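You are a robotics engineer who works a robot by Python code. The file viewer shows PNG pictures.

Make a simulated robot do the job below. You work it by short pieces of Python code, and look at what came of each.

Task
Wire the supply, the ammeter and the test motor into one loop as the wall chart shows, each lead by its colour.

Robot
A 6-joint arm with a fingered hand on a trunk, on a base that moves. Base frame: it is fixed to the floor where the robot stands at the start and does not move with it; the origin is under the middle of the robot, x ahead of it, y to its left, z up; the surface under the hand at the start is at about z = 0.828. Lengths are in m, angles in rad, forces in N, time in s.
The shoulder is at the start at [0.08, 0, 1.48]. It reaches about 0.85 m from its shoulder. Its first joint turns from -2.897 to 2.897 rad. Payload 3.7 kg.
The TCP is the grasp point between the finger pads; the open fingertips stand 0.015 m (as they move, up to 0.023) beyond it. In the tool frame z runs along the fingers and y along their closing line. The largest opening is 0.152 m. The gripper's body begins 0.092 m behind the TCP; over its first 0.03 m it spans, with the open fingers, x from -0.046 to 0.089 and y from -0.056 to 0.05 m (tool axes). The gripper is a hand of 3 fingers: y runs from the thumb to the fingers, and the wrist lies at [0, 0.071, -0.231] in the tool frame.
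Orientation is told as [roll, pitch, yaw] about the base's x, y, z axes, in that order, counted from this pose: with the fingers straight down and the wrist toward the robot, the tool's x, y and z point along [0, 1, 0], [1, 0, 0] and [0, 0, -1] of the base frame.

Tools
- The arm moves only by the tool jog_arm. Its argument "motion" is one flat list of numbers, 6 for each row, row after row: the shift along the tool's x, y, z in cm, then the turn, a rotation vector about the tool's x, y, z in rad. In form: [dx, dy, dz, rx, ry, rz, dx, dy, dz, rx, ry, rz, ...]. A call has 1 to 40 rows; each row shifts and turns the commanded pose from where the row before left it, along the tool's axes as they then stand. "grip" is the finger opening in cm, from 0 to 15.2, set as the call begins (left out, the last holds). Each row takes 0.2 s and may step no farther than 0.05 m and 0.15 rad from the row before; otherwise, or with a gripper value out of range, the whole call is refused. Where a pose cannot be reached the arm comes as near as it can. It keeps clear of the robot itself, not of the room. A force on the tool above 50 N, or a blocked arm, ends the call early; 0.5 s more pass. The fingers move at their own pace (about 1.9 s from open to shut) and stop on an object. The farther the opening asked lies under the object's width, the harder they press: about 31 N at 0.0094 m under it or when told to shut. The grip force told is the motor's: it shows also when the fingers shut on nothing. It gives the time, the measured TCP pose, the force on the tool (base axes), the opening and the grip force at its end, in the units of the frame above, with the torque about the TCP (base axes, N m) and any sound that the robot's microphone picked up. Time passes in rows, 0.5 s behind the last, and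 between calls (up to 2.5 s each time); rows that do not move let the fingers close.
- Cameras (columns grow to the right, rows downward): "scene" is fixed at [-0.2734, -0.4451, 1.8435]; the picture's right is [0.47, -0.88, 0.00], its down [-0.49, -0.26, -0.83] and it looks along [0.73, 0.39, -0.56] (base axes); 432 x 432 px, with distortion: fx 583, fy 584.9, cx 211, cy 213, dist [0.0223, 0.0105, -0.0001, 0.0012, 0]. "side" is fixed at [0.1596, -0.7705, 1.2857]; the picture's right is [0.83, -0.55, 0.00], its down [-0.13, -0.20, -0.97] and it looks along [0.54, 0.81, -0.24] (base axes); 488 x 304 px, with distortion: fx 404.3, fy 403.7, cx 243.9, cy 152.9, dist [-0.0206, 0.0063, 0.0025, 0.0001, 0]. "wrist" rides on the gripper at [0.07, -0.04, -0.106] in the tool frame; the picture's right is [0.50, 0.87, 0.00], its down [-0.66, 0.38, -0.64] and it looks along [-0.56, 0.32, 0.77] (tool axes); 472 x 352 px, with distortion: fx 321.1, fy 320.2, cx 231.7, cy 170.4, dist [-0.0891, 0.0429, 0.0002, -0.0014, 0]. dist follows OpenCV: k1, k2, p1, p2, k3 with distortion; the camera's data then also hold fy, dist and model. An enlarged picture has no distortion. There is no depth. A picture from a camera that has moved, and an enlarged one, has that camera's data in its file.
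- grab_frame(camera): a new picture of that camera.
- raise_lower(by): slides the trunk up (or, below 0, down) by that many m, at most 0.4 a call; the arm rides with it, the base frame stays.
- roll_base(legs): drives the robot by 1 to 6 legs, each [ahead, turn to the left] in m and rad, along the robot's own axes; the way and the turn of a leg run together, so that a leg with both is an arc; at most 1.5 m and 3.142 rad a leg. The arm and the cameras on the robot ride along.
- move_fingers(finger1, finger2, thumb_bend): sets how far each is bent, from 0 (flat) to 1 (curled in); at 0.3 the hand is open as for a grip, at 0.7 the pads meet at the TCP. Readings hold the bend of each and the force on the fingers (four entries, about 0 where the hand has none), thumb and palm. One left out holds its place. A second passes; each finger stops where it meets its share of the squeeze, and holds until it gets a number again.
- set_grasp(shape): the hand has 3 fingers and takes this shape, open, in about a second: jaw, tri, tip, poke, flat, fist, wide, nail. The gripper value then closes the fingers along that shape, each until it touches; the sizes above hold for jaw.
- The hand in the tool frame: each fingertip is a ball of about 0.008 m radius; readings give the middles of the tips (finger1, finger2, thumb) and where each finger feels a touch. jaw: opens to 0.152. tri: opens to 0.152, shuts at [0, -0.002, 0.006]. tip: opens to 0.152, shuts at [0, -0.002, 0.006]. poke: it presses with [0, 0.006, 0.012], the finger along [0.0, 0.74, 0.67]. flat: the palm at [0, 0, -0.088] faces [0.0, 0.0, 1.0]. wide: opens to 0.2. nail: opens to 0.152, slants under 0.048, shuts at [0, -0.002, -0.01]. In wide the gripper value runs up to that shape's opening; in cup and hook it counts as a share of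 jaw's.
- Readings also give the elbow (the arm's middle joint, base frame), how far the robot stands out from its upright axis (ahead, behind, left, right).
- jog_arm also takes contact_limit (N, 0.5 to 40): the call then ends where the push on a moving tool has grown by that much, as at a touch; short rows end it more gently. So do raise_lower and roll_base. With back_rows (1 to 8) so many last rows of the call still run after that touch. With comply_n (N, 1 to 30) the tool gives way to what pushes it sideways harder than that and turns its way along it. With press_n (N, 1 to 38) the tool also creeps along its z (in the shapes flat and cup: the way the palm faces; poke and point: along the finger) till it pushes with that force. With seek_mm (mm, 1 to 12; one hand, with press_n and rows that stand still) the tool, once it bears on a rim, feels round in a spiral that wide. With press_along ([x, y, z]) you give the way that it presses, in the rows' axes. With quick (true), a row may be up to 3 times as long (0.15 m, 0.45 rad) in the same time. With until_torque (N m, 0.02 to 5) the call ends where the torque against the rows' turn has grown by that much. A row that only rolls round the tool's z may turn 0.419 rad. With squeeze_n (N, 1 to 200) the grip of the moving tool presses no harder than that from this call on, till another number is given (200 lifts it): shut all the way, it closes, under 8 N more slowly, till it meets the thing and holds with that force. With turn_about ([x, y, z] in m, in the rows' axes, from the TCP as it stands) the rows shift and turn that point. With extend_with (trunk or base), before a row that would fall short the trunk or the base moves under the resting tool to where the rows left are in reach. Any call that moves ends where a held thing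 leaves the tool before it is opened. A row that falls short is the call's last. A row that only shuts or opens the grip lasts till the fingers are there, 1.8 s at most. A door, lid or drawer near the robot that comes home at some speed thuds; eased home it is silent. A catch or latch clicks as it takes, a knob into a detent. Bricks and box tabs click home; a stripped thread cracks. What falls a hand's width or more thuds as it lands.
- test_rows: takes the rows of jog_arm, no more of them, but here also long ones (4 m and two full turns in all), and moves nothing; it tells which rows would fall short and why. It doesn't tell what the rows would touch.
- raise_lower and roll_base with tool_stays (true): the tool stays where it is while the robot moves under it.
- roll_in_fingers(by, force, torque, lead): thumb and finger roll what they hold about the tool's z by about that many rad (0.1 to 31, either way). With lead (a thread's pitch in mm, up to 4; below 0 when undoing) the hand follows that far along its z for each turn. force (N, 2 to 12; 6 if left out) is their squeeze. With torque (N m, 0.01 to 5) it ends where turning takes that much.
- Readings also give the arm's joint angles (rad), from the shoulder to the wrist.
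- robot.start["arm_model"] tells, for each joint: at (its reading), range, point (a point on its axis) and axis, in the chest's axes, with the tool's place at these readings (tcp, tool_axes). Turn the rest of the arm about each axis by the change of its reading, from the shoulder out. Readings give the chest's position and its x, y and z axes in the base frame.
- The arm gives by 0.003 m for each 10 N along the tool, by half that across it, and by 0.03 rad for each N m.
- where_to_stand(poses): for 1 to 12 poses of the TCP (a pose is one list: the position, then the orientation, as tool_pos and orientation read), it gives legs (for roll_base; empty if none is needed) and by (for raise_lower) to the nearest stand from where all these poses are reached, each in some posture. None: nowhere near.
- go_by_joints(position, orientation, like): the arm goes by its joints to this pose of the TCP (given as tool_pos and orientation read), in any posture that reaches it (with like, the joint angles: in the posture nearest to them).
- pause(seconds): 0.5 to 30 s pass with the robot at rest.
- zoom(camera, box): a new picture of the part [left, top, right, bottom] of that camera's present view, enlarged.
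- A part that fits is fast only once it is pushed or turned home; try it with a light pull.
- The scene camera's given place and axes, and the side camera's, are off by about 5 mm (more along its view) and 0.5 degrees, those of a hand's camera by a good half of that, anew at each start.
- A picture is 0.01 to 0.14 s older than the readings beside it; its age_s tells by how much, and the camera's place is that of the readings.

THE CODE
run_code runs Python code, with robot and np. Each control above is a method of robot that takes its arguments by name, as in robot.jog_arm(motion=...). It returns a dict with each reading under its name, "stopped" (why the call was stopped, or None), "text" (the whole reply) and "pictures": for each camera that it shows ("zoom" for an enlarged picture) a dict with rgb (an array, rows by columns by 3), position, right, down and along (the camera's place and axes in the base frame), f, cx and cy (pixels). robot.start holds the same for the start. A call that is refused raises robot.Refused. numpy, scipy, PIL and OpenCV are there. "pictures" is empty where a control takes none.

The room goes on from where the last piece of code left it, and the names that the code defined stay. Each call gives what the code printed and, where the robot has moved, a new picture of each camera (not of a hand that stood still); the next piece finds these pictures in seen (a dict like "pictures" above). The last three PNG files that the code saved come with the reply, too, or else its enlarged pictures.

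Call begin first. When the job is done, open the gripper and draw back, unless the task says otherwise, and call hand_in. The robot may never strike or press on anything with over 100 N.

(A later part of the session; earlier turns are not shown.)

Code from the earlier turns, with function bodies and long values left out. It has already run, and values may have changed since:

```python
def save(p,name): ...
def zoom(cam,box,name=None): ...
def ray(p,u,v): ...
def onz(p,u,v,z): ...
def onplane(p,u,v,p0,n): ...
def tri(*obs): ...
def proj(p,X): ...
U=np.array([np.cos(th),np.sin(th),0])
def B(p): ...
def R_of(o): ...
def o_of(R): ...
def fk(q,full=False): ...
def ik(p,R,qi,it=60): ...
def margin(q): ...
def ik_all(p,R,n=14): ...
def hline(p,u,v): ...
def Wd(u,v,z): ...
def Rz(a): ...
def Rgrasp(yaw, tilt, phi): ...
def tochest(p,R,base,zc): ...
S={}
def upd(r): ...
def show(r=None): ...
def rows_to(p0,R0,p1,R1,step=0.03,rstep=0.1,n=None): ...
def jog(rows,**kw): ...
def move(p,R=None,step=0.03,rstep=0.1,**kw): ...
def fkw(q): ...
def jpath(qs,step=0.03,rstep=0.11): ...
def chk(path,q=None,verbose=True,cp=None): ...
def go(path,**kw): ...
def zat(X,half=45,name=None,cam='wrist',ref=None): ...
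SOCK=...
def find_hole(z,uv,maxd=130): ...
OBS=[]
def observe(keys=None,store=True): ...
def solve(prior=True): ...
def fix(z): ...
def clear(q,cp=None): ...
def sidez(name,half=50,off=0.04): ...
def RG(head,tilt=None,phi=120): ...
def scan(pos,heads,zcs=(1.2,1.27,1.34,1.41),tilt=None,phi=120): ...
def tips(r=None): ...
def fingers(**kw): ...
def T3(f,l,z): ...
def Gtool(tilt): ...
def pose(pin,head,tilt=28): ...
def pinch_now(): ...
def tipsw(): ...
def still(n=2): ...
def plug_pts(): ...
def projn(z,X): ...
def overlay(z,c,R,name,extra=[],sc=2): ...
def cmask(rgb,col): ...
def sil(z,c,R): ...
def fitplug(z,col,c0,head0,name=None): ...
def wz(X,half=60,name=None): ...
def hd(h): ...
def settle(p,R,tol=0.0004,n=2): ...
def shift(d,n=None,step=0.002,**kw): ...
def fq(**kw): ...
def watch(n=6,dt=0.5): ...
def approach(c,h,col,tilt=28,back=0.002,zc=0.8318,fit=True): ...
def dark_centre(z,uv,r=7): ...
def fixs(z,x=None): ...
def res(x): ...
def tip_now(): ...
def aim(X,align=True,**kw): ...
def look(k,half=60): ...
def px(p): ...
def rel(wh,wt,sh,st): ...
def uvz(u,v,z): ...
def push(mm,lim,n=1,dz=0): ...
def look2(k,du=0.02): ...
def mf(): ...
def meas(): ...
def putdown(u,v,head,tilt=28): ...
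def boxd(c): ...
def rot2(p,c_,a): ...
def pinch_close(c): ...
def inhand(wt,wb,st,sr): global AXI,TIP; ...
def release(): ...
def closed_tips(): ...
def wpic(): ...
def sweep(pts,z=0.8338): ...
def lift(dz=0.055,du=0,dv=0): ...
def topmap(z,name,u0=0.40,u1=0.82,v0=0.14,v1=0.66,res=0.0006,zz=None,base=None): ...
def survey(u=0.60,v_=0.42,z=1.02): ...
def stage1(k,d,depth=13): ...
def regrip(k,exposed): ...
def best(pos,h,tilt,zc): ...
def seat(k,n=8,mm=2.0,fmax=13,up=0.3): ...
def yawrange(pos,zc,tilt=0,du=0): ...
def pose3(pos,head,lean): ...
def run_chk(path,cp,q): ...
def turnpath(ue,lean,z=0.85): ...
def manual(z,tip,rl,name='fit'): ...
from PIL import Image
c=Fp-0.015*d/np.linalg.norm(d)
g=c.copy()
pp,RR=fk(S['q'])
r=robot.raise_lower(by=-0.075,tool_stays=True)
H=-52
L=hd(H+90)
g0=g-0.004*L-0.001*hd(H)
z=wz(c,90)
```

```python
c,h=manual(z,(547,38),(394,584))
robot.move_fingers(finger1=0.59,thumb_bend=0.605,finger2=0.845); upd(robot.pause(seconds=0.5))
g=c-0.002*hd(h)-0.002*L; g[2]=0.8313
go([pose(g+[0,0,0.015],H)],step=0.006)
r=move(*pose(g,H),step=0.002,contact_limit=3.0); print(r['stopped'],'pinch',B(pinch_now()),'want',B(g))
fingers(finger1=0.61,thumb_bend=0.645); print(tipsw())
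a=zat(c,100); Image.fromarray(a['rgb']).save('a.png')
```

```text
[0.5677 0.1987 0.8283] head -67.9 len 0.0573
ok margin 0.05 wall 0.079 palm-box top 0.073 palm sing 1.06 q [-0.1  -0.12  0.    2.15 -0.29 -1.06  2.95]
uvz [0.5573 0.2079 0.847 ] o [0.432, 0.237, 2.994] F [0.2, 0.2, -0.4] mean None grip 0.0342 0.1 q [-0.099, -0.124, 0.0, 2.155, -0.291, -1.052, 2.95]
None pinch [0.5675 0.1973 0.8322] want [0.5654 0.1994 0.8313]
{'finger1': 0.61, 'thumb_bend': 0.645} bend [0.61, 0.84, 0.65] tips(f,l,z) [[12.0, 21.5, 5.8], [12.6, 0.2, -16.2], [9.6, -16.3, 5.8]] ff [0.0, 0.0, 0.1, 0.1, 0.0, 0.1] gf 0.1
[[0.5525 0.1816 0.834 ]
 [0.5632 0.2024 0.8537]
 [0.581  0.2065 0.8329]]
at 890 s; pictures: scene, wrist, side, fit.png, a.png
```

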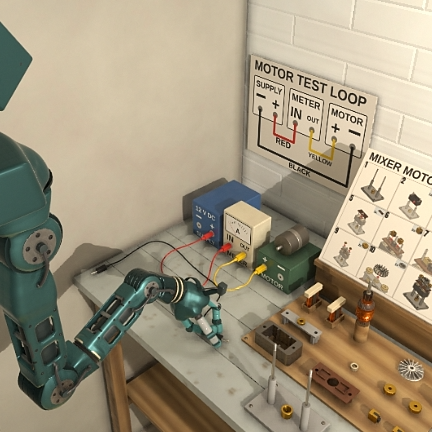

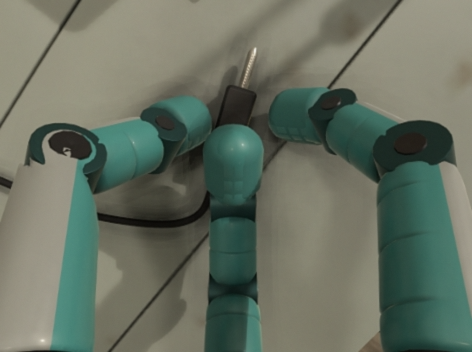

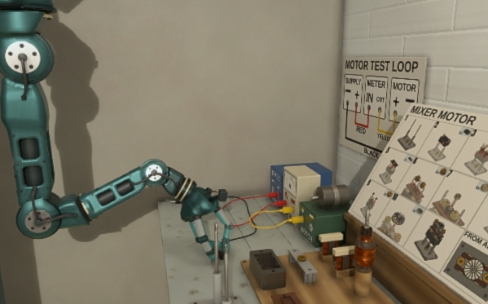

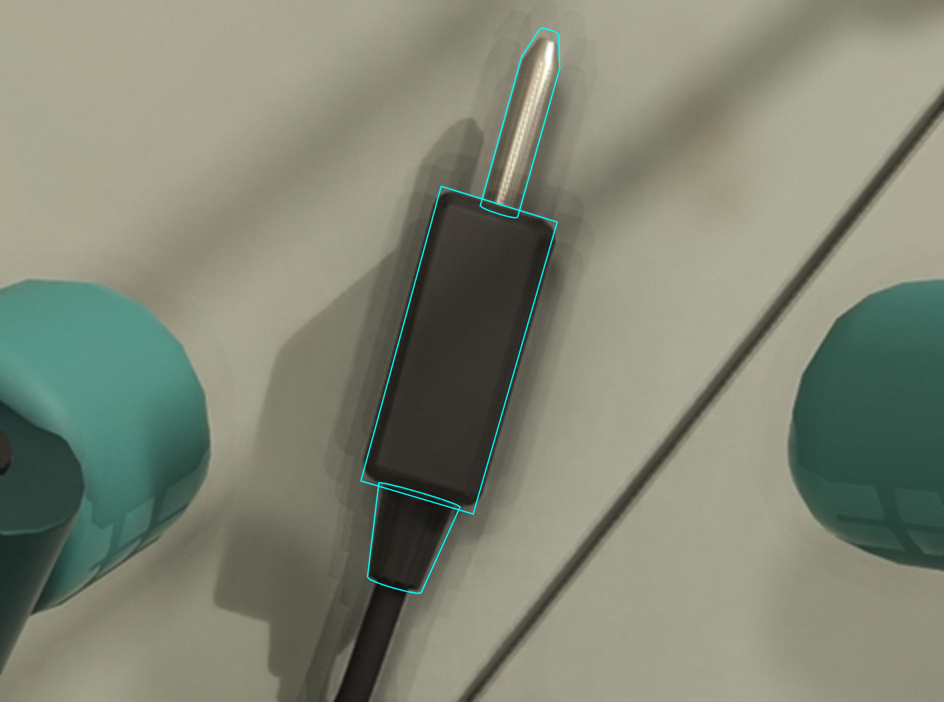

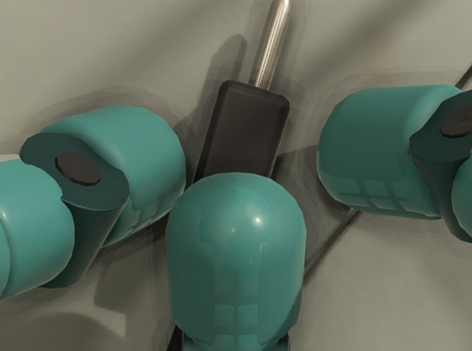

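```python
fingers(thumb_bend=0.59); fingers(finger1=0.65); ims=[zat(c,100)['rgb']]
fingers(finger1=0.675); ims.append(zat(c,100)['rgb'])
r=shift(0.004*L,step=0.001); ims.append(zat(c,100)['rgb'])
Image.fromarray(np.hstack(ims)).save('seq.png'); print(tipsw())
```

```text
{'thumb_bend': 0.59} bend [0.61, 0.84, 0.59] tips(f,l,z) [[12.0, 21.5, 5.8], [12.6, 0.2, -16.2], [14.1, -25.1, 5.9]] ff [0.0, 0.0, 0.0, 0.0, 0.0, 0.0] gf 0.1
{'finger1': 0.65} bend [0.65, 0.84, 0.59] tips(f,l,z) [[9.0, 15.5, 5.9], [12.6, 0.2, -16.2], [14.1, -25.1, 5.9]] ff [0.0, 0.0, 0.0, 0.0, 0.0, 0.0] gf 0.1
{'finger1': 0.675} bend [0.68, 0.84, 0.59] tips(f,l,z) [[6.9, 10.8, 6.5], [12.6, 0.2, -16.2], [14.1, -25.1, 5.9]] ff [0.3, 0.0, 0.1, 0.0, 0.0, 0.1] gf 0.1
[[0.5591 0.1946 0.8309]
 [0.5653 0.2065 0.8529]
 [0.5925 0.2129 0.8341]]
at 894 s; pictures: scene, wrist, side, seq.png
```

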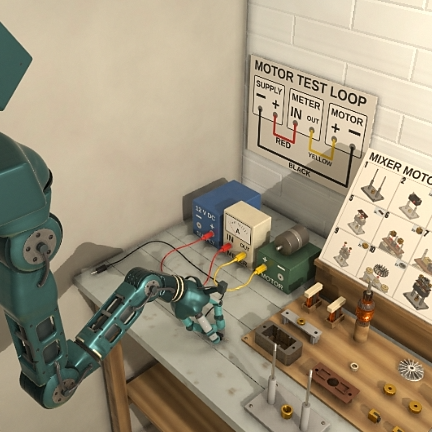

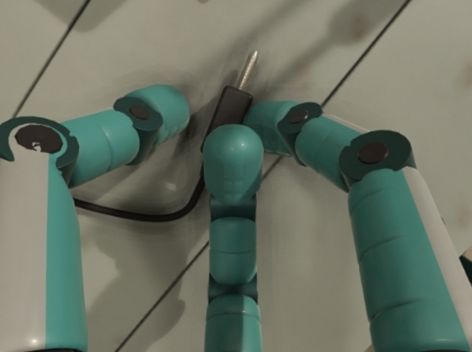

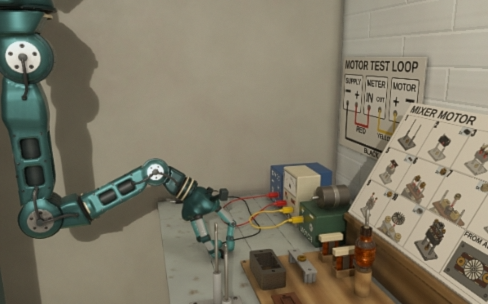

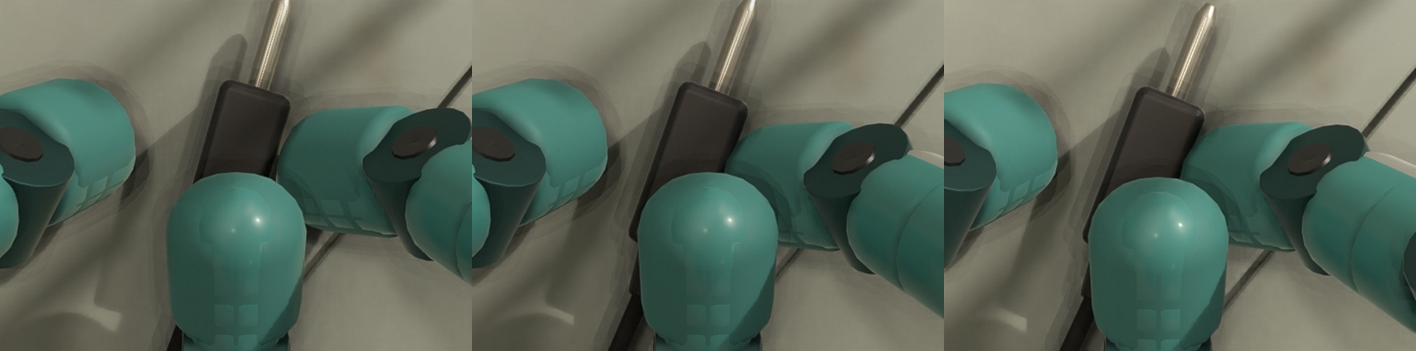

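```python
fingers(finger1=0.65)
r=shift(0.002*hd(H)+0.001*L,step=0.001)
ims=[]
fingers(thumb_bend=0.64); ims.append(zat(c,100)['rgb'])
fingers(thumb_bend=0.66); ims.append(zat(c,100)['rgb'])
fingers(thumb_bend=0.675); ims.append(zat(c,100)['rgb'])
Image.fromarray(np.hstack(ims)).save('seq.png'); print(tipsw())
```

```text
{'finger1': 0.65} bend [0.65, 0.84, 0.59] tips(f,l,z) [[8.1, 15.9, 6.5], [12.6, 0.2, -16.2], [14.1, -25.1, 5.9]] ff [0.0, 0.1, 0.0, 0.0, 0.0, 0.0] gf 0.1
{'thumb_bend': 0.64} bend [0.65, 0.84, 0.65] tips(f,l,z) [[8.1, 15.9, 6.5], [12.6, 0.2, -16.2], [9.6, -17.3, 6.5]] ff [0.0, 0.0, 0.0, 0.0, 0.1, 0.1] gf 0.1
{'thumb_bend': 0.66} bend [0.64, 0.84, 0.66] tips(f,l,z) [[9.5, 16.2, 7.1], [12.6, 0.2, -16.2], [5.4, -10.8, 4.6]] ff [1.6, 0.1, 0.0, 0.0, 1.6, 0.1] gf 1.4
{'thumb_bend': 0.675} bend [0.66, 0.84, 0.66] tips(f,l,z) [[8.1, 14.3, 4.4], [12.6, 0.2, -16.2], [8.6, -14.1, 7.2]] ff [0.2, 0.1, 0.0, 0.0, 0.1, 0.0] gf 0.2
[[0.5606 0.1915 0.8316]
 [0.5682 0.2047 0.8519]
 [0.584  0.2076 0.8294]]
at 900 s; pictures: scene, wrist, side, seq.png
```

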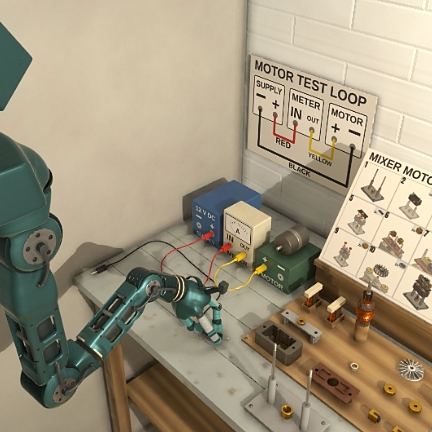

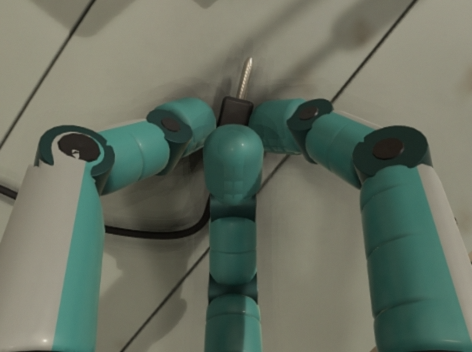

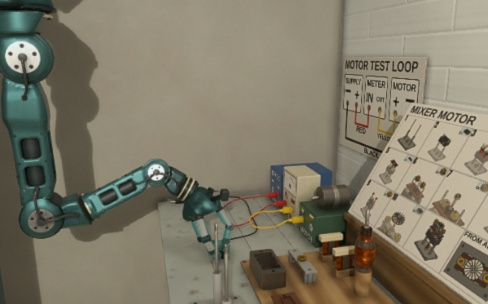

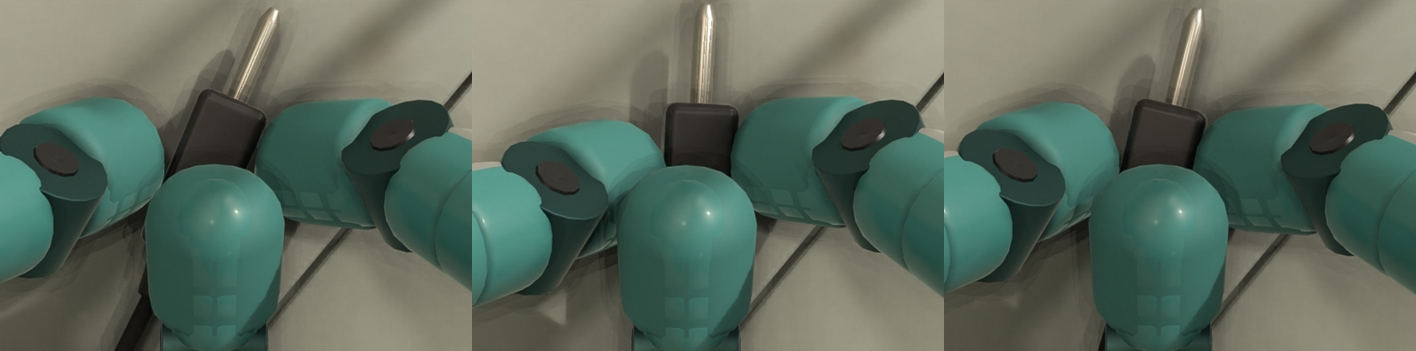

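```python
ims=[]
fingers(finger1=0.72); watch(2); ims.append(zat(c,100)['rgb'])
r=shift([0,0,0.008],step=0.001); watch(2); ims.append(zat(c,100)['rgb'])
Image.fromarray(np.hstack(ims)).save('seq.png'); print(tipsw())
b=zat(pinch_now(),40,cam='side'); Image.fromarray(b['rgb']).save('b.png')
```

```text
{'finger1': 0.72} bend [0.69, 0.84, 0.66] tips(f,l,z) [[5.7, 10.1, 4.9], [12.6, 0.2, -16.2], [8.5, -14.8, 6.1]] ff [8.4, 0.0, 0.0, 0.0, 7.3, 0.0] gf 7.8
902.5 [0.67, 0.84, 0.67] [[7.3, 12.2, 5.4], [12.6, 0.2, -16.2], [6.2, -12.0, 6.1]] [12.2, 0.1, 0.0, 0.1, 11.0, 0.0] 11.5 [-0.02, 0.73, 1.46]
903.0 [0.67, 0.84, 0.67] [[7.3, 12.2, 5.4], [12.6, 0.2, -16.2], [6.2, -12.0, 6.1]] [11.9, 0.0, 0.1, 0.0, 10.9, 0.0] 11.4 [0.4, 0.43, 1.25]
905.3 [0.67, 0.84, 0.67] [[7.4, 13.5, 6.9], [12.6, 0.2, -16.2], [6.2, -12.0, 6.1]] [10.2, 0.0, 0.1, 0.1, 10.2, 0.0] 10.1 [-0.47, 0.36, -0.64]
905.8 [0.67, 0.84, 0.67] [[7.4, 13.5, 6.9], [12.6, 0.2, -16.2], [6.2, -12.0, 6.1]] [10.3, 0.0, 0.0, 0.1, 10.2, 0.0] 9.7 [0.06, -0.29, 0.11]
[[0.5604 0.1927 0.8389]
 [0.567  0.2059 0.8617]
 [0.5796 0.2096 0.839 ]]
at 906 s; pictures: scene, wrist, side, seq.png, b.png
```

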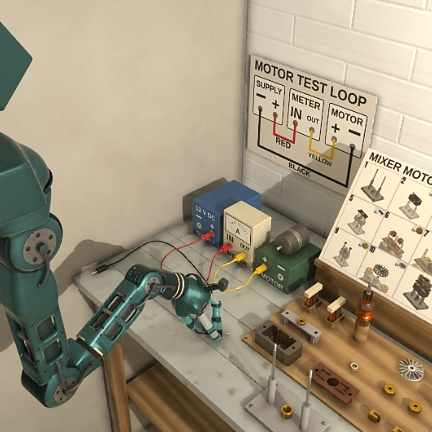

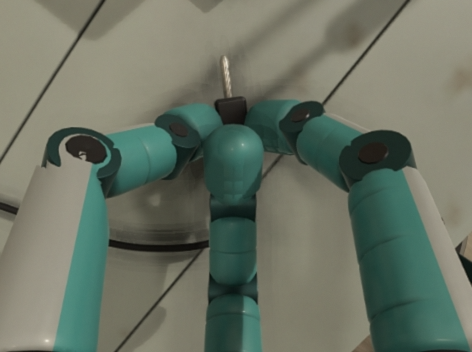

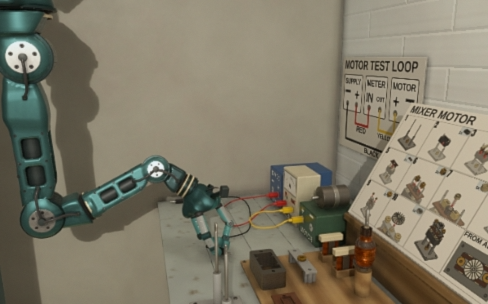

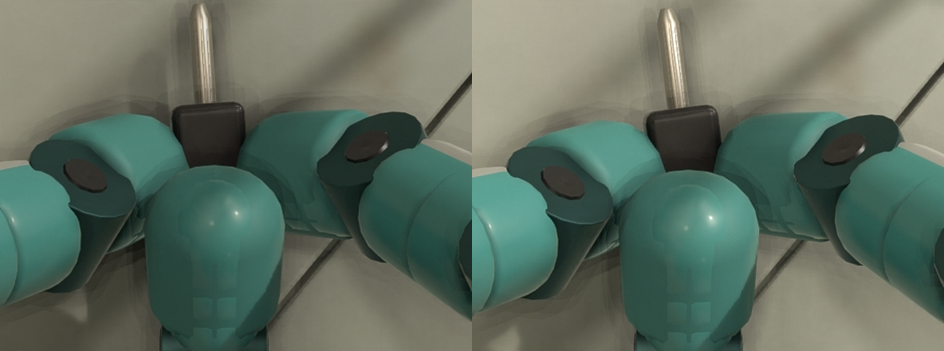

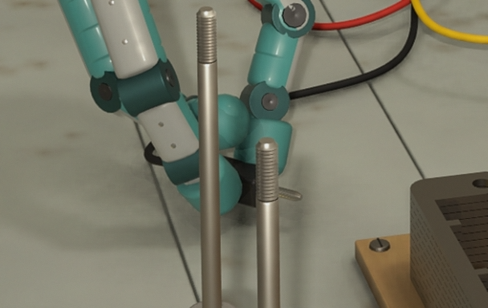

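```python
vs=B(SOCK['Mm'])[1]
go([pose(Wd(0.60,0.205,0.852),-30),pose(Wd(0.66,vs,0.862),0),pose(Wd(0.738,vs,0.8715),0)],step=0.008,rstep=0.04)
watch(2); meas()
```

```text
ok margin 0.17 wall 0.051 palm-box top 0.069 palm sing 1.01 q [ 0.25  0.4   0.    1.57  0.8  -1.32  1.75]
uvz [0.7283 0.2129 0.873 ] o [0.428, 0.234, -2.381] F [-0.2, -0.1, -0.2] mean None grip 0.0095 10.0 q [0.25, 0.396, 0.0, 1.576, 0.801, -1.33, 1.752]
914.6 [0.66, 0.84, 0.67] [[7.7, 13.0, 7.3], [12.6, 0.2, -16.2], [7.2, -11.5, 4.5]] [10.2, 0.0, 0.1, 0.1, 10.1, 0.1] 10.4 [-0.09, 0.24, -0.39]
915.1 [0.66, 0.84, 0.67] [[7.7, 13.0, 7.3], [12.6, 0.2, -16.2], [7.2, -11.5, 4.5]] [10.1, 0.1, 0.0, 0.0, 10.1, 0.1] 10.2 [-0.04, 0.03, 0.21]
at 915 s; pictures: scene, wrist, side, mw.png, ms.png
```

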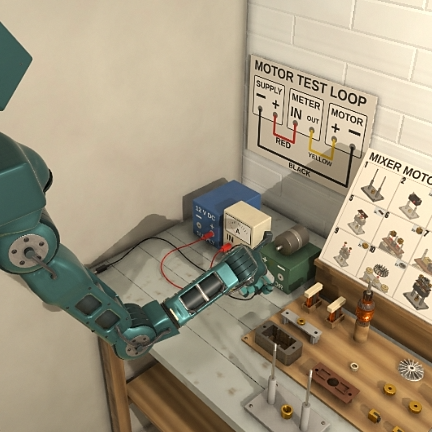

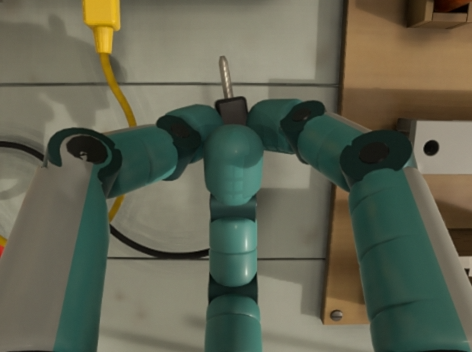

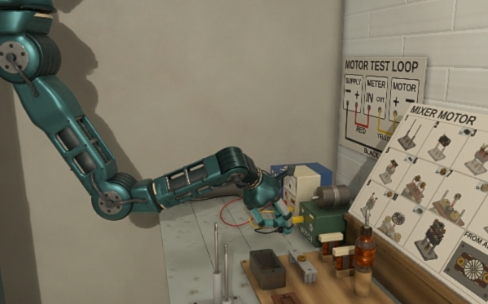

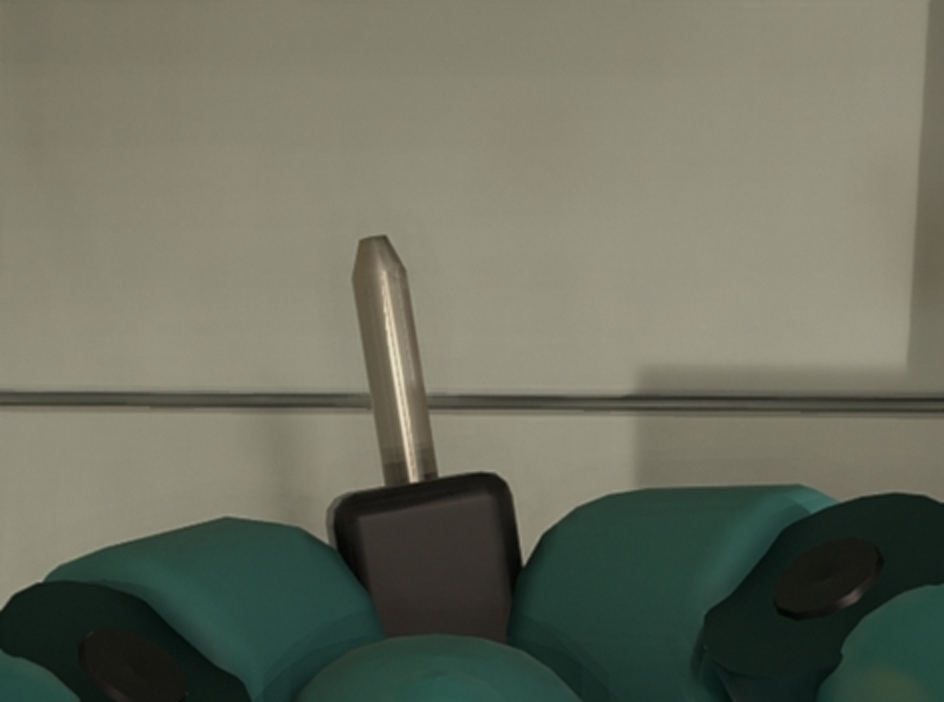

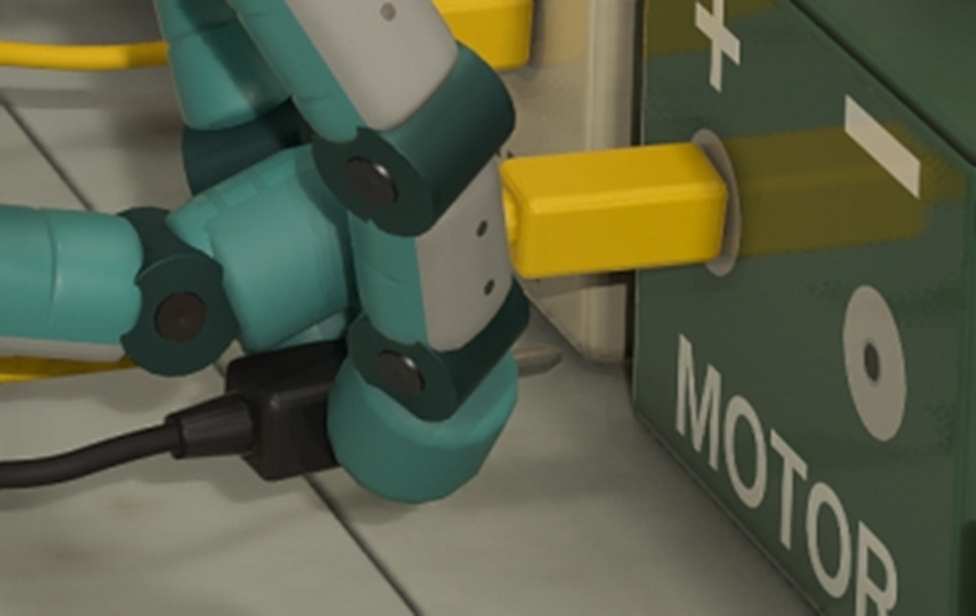

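```python
inhand((372,238),(411,484),(561,356),(174,437))
r=aim(SOCK['Mm']-0.006*U,step=0.003,rstep=0.01,contact_limit=3); print(r['stopped']); show(); look('Mm')
```

```text
tip [0.7671 0.2202 0.8684] [0.0001 0.0001] pin len 0.0172 total 0.0569 yaw 9.8 pitch 1.1 pinch [0.738  0.2127 0.872 ]
None
uvz [0.7627 0.2133 0.8731] o [0.413, 0.224, -2.558] F [-0.8, -0.6, -0.4] mean None grip 0.0095 10.1 q [0.178, 0.469, 0.0, 1.461, 0.653, -1.161, 1.915]
at 919 s; pictures: scene, wrist, side, lw.png, ls.png
```

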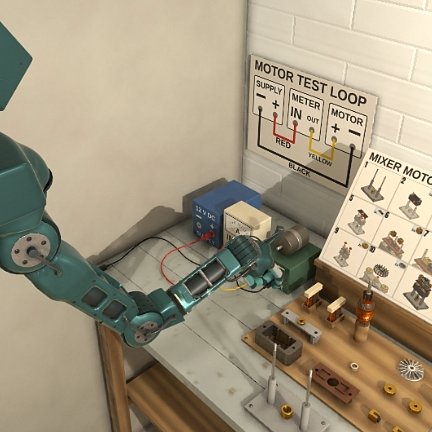

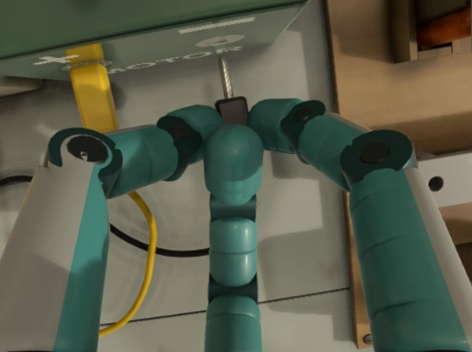

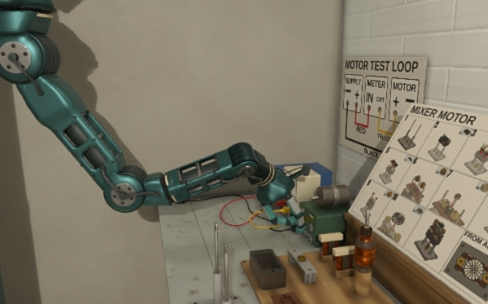

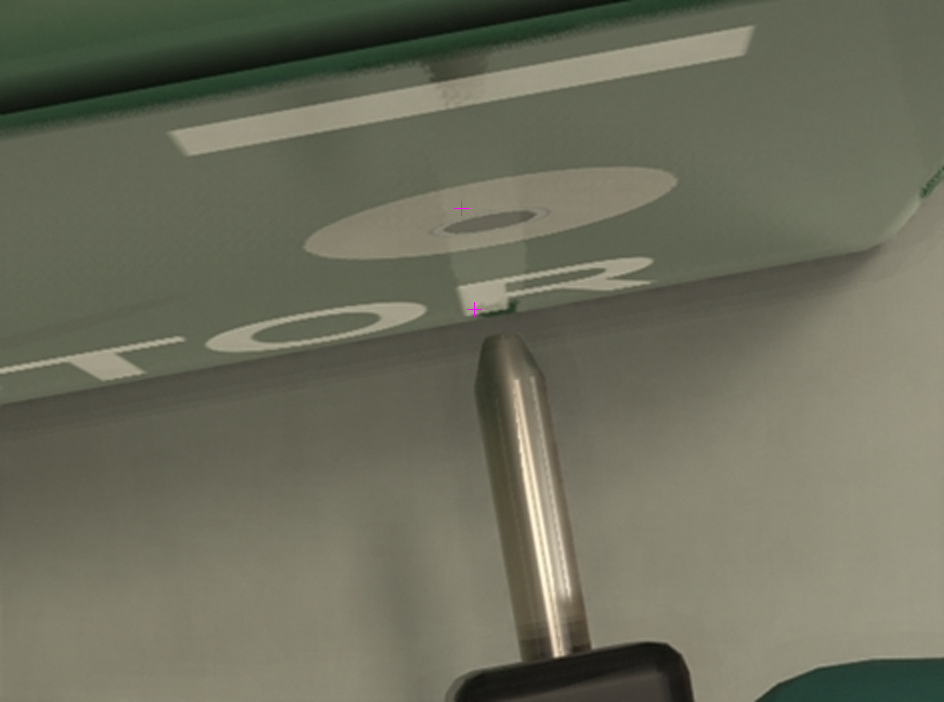

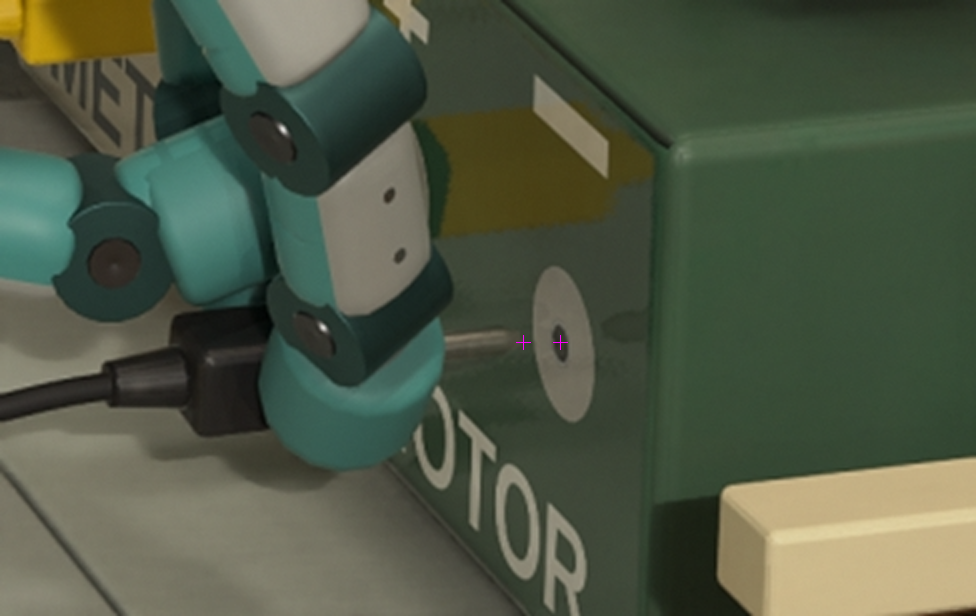

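```python
d_=rel((490,221),(501,337),(561,343),(522,337))
stage1('Mm',d_)
```

```text
hole [0.8067 0.2114 0.8671] [0.0002 0.0002] tip [0.801  0.2117 0.8684] [0.0005 0.0005] to go (mm) [ 5.69 -0.31 -1.29]
[0.8038 0.2127 0.8655]
pinch [0.7883 0.2104 0.8696] F [-3.4  0.2  0.2] ff [11.1, 0.0, 0.0, 0.0, 11.2, 0.0] [[8.4, 14.2, 7.2], [5.8, -10.1, 4.9]]
[0.818  0.2118 0.865 ]
at 926 s; pictures: scene, wrist, side, lw.png, ls.png
```

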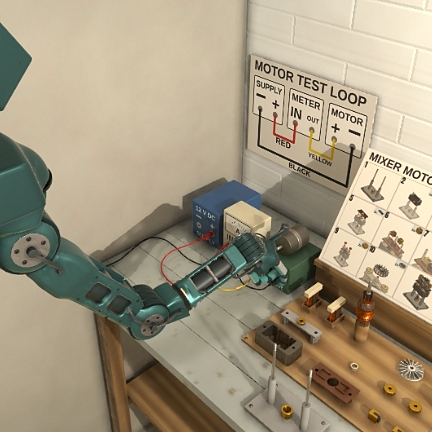

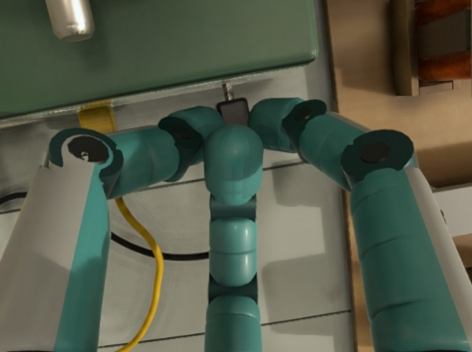

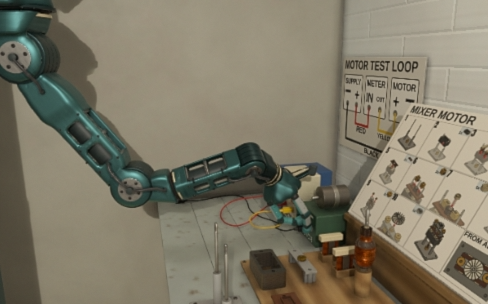

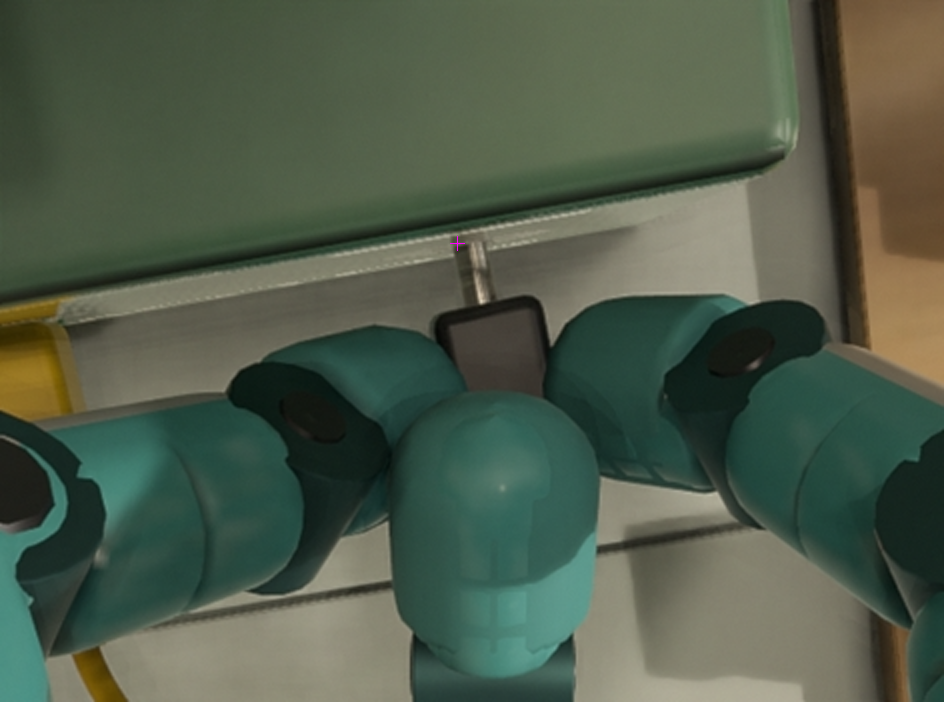

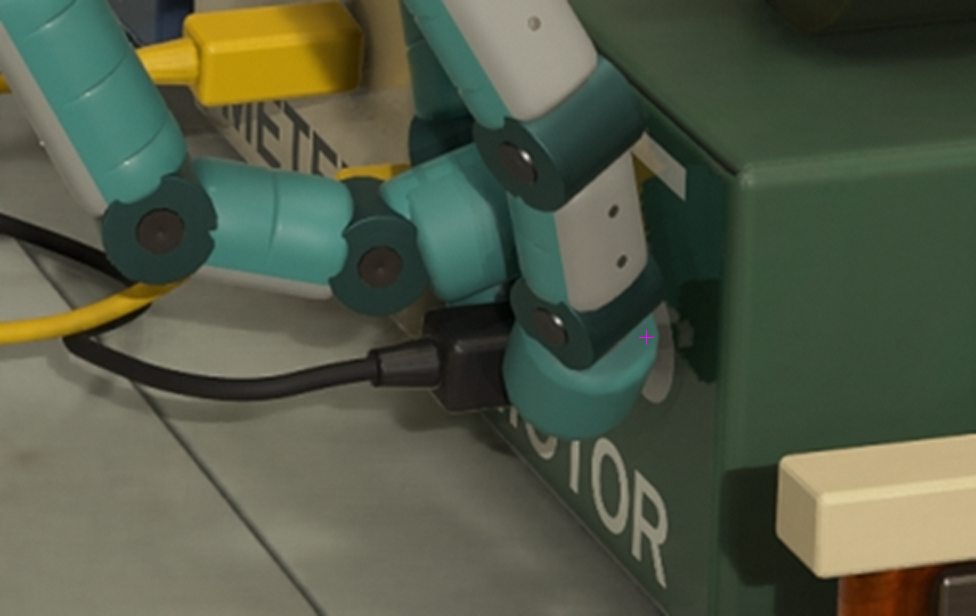

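```python
regrip('Mm',0.0088)
```

```text
{'finger1': 0.645} bend [0.64, 0.84, 0.67] tips(f,l,z) [[9.9, 16.8, 5.7], [12.6, 0.2, -16.2], [6.0, -11.6, 5.4]] ff [0.1, 0.0, 0.0, 0.1, 0.8, 0.0] gf 0.8
{'thumb_bend': 0.645} bend [0.64, 0.84, 0.64] tips(f,l,z) [[9.9, 16.8, 5.7], [12.6, 0.2, -16.2], [10.0, -17.9, 5.9]] ff [0.0, 0.1, 0.1, 0.0, 0.0, 0.1] gf 0.1
{'finger1': 0.635, 'thumb_bend': 0.635} bend [0.63, 0.84, 0.63] tips(f,l,z) [[11.0, 18.7, 4.8], [12.6, 0.2, -16.2], [10.5, -18.9, 6.3]] ff [0.0, 0.0, 0.1, 0.0, 0.0, 0.1] gf 0.0
[0.7624 0.2135 0.8651] [0.7617 0.2129 0.8647]
{'finger1': 0.665, 'thumb_bend': 0.665} bend [0.66, 0.84, 0.66] tips(f,l,z) [[8.2, 14.1, 7.0], [12.6, 0.2, -16.2], [8.5, -14.0, 6.5]] ff [0.1, 0.0, 0.0, 0.1, 0.0, 0.1] gf 0.6
at 937 s; pictures: scene, wrist, side, lw.png, ls.png
```

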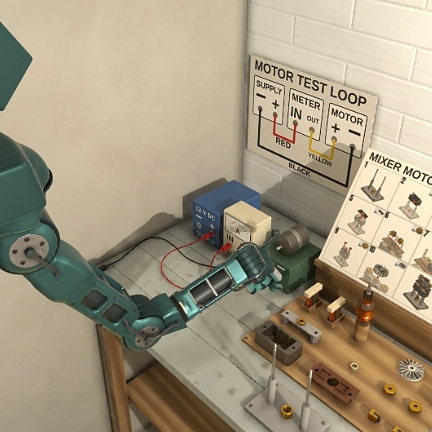

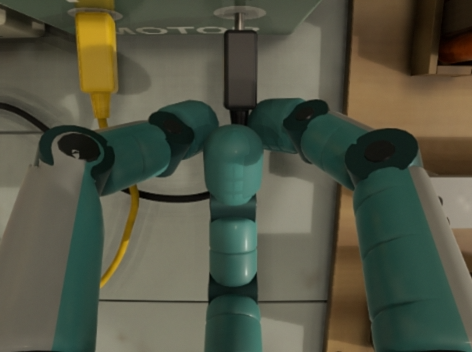

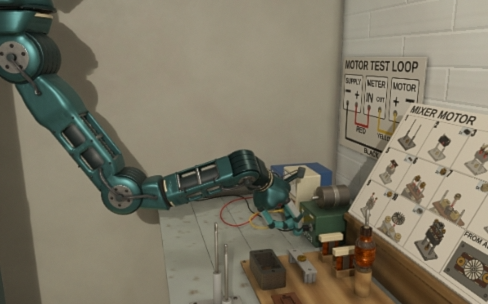

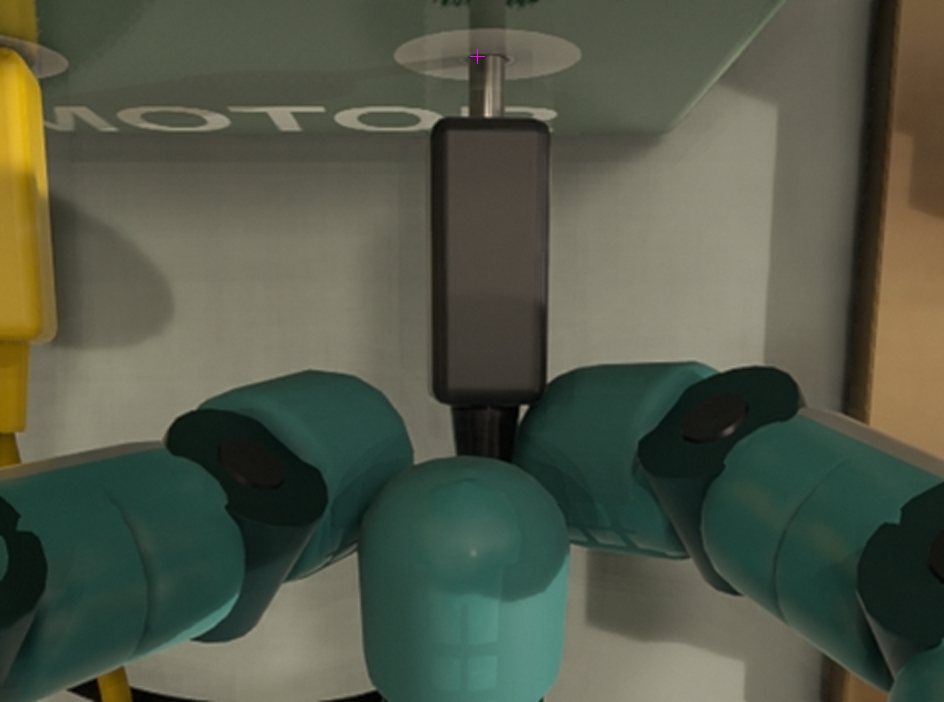

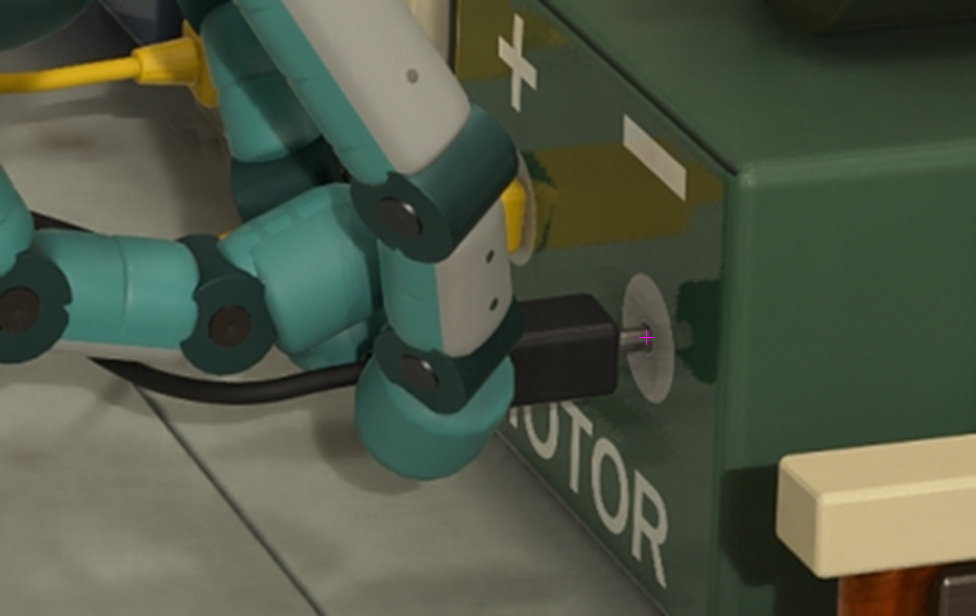

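```python
r=shift(uvz(0,-2,0),step=0.001)
fingers(thumb_bend=0.69); fingers(finger1=0.70); mf(); r=shift(uvz(0,0,1.2),step=0.001)
seat('Mm',14,2.2,13)
```

```text
{'thumb_bend': 0.69} bend [0.66, 0.84, 0.69] tips(f,l,z) [[8.7, 14.4, 6.1], [12.6, 0.2, -16.2], [5.3, -9.0, 5.6]] ff [0.0, 0.0, 0.0, 0.1, 0.1, 0.0] gf 0.5
{'finger1': 0.7} bend [0.69, 0.84, 0.69] tips(f,l,z) [[4.1, 8.6, 7.1], [12.6, 0.2, -16.2], [5.3, -9.8, 7.5]] ff [6.6, 0.0, 0.0, 0.0, 6.7, 0.1] gf 7.1
pinch [0.7636 0.2117 0.8645] F [ 0.9 -0.4 -0.1] ff [6.5, 0.1, 0.1, 0.1, 6.9, 0.1] [[4.1, 8.6, 7.1], [5.6, -9.5, 6.9]]
pinch [0.7629 0.2116 0.8656] F [ 0.1  0.1 -0.3] ff [6.8, 0.0, 0.0, 0.0, 7.2, 0.1] [[4.1, 8.6, 7.1], [5.6, -9.5, 6.9]]
pinch [0.7641 0.2117 0.8671] F [-2.5  0.1 -0.2] ff [8.0, 0.0, 0.1, 0.0, 8.1, 0.1] [[4.1, 8.6, 7.1], [5.6, -9.5, 6.9]]
pinch [0.7653 0.2128 0.866 ] F [-4.1  0.   0.3] ff [6.6, 0.0, 0.0, 0.0, 6.8, 0.0] [[5.2, 9.4, 6.6], [4.3, -8.6, 6.3]]
pinch [0.768  0.2113 0.8669] F [-5.5 -1.1  0.2] ff [8.6, 0.0, 0.0, 0.0, 7.1, 0.0] [[4.3, 7.2, 6.7], [6.0, -10.2, 5.8]]
pinch [0.7673 0.2108 0.8678] F [-8.  -2.2  1.4] ff [13.0, 0.1, 0.1, 0.1, 8.1, 0.0] [[4.2, 6.6, 6.9], [6.1, -10.6, 5.6]]
pinch [0.7692 0.2112 0.8691] F [-11.9  -1.3   2.1] ff [16.2, 0.0, 0.0, 0.0, 10.4, 0.0] [[4.6, 9.1, 6.1], [5.3, -9.0, 6.9]]
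pinch [0.7722 0.2102 0.8689] F [-10.7  -0.9   0.2] ff [15.2, 0.0, 0.0, 0.0, 9.6, 0.0] [[4.4, 9.0, 7.2], [5.3, -9.0, 6.9]]
pinch [0.7725 0.2099 0.8699] F [-11.3  -0.4  -0. ] ff [15.5, 0.0, 0.0, 0.1, 10.4, 0.1] [[4.4, 9.0, 7.2], [5.3, -9.0, 6.9]]
pinch [0.7727 0.2099 0.8699] F [-15.2  -0.5   0.7] ff [18.2, 0.0, 0.0, 0.0, 12.3, 0.1] [[5.0, 8.0, 7.5], [5.3, -9.0, 6.9]]
at 960 s; pictures: scene, wrist, side, seq.png, lw.png, ls.png
```

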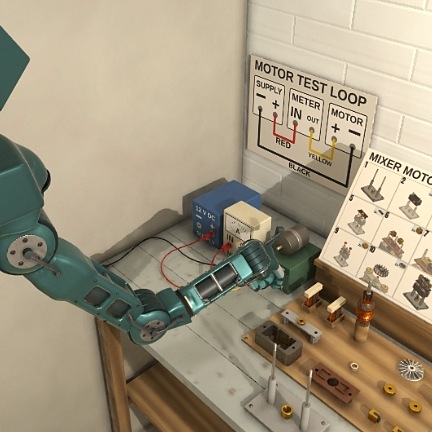

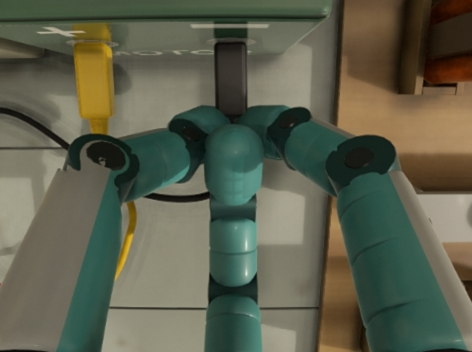

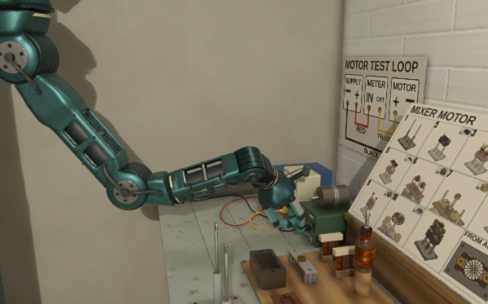

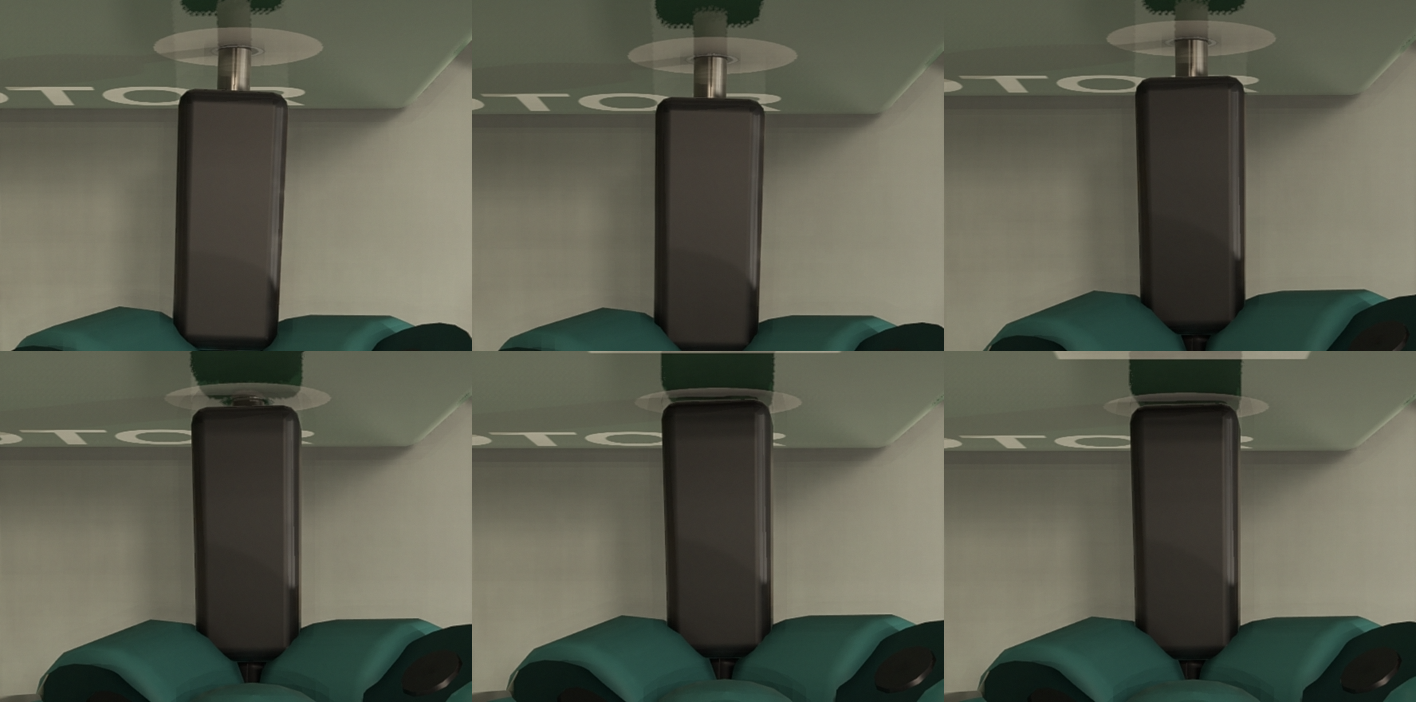

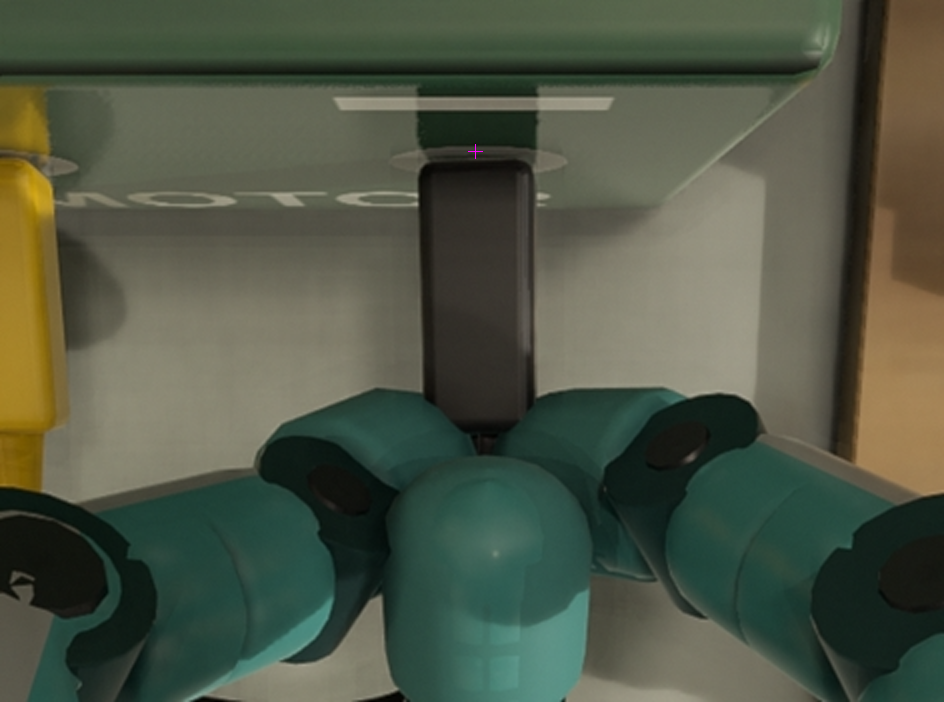

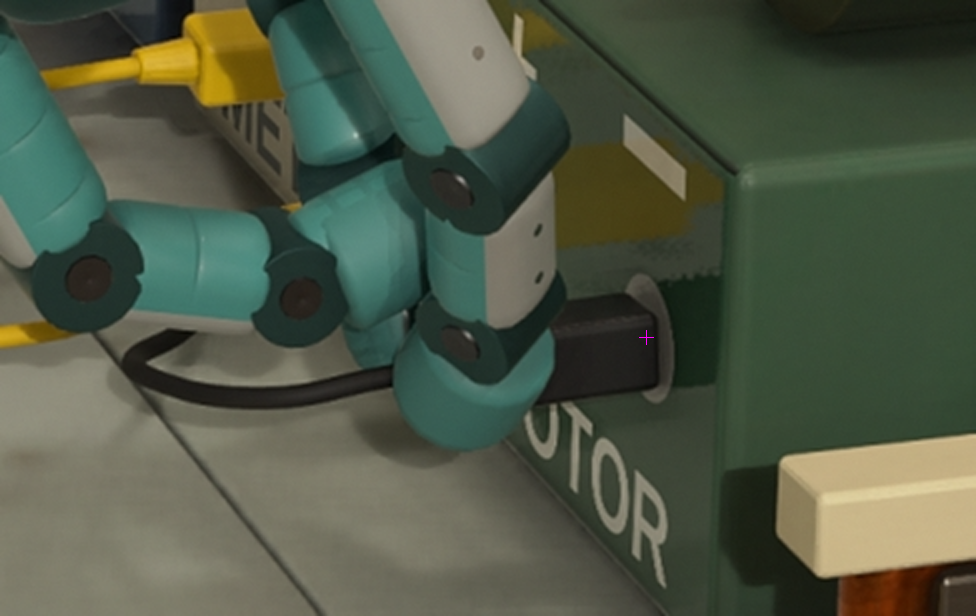

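```python
release()
z=robot.zoom(camera='side',box=[262,180,345,235]); Image.fromarray(z['pictures']['zoom']['rgb']).save('a.png')
```

```text
pinch [0.7727 0.2099 0.8701] F [-13.2  -0.1   0.5] ff [16.7, 0.1, 0.0, 0.1, 11.4, 0.0] [[5.0, 8.0, 7.5], [5.3, -9.0, 6.9]]
pinch [0.7725 0.2101 0.87  ] F [-9.4 -0.5  0.5] ff [14.7, 0.0, 0.0, 0.1, 9.2, 0.0] [[5.1, 8.7, 7.2], [5.3, -9.0, 6.9]]
pinch [0.7733 0.2098 0.8696] F [-5.   0.5  0.4] ff [10.9, 0.0, 0.1, 0.1, 7.6, 0.1] [[5.1, 8.7, 7.2], [5.3, -9.0, 6.9]]
pinch [0.7729 0.2102 0.8706] F [-1.3 -0.5  0.8] ff [1.6, 0.1, 0.0, 0.0, 3.2, 0.0] [[4.2, 7.1, 6.4], [5.6, -9.3, 6.7]]
{'finger1': 0.65, 'thumb_bend': 0.65} bend [0.65, 0.84, 0.65] tips(f,l,z) [[9.3, 15.7, 5.2], [12.6, 0.2, -16.2], [10.0, -17.0, 6.3]] ff [0.1, 0.0, 0.1, 0.1, 0.0, 0.0] gf 0.1
{'finger1': 0.62, 'thumb_bend': 0.62} bend [0.62, 0.84, 0.62] tips(f,l,z) [[12.0, 20.0, 6.7], [12.6, 0.2, -16.2], [12.2, -20.5, 6.1]] ff [0.0, 0.0, 0.0, 0.0, 0.0, 0.0] gf 0.0
969.1 [0.62, 0.84, 0.62] [[12.0, 20.0, 6.7], [12.6, 0.2, -16.2], [12.2, -20.5, 6.1]] [0.0, 0.0, 0.1, 0.1, 0.0, 0.0] 0.1 [0.32, 0.15, -0.19]
uvz [0.716  0.21   0.9356] o [0.428, 0.236, -2.39] F [0.1, -0.7, -0.6] mean None grip 0.0261 0.1 q [0.26, 0.44, 0.0, 1.761, 0.778, -1.492, 1.916]
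at 975 s; pictures: scene, wrist, side, a.png
```

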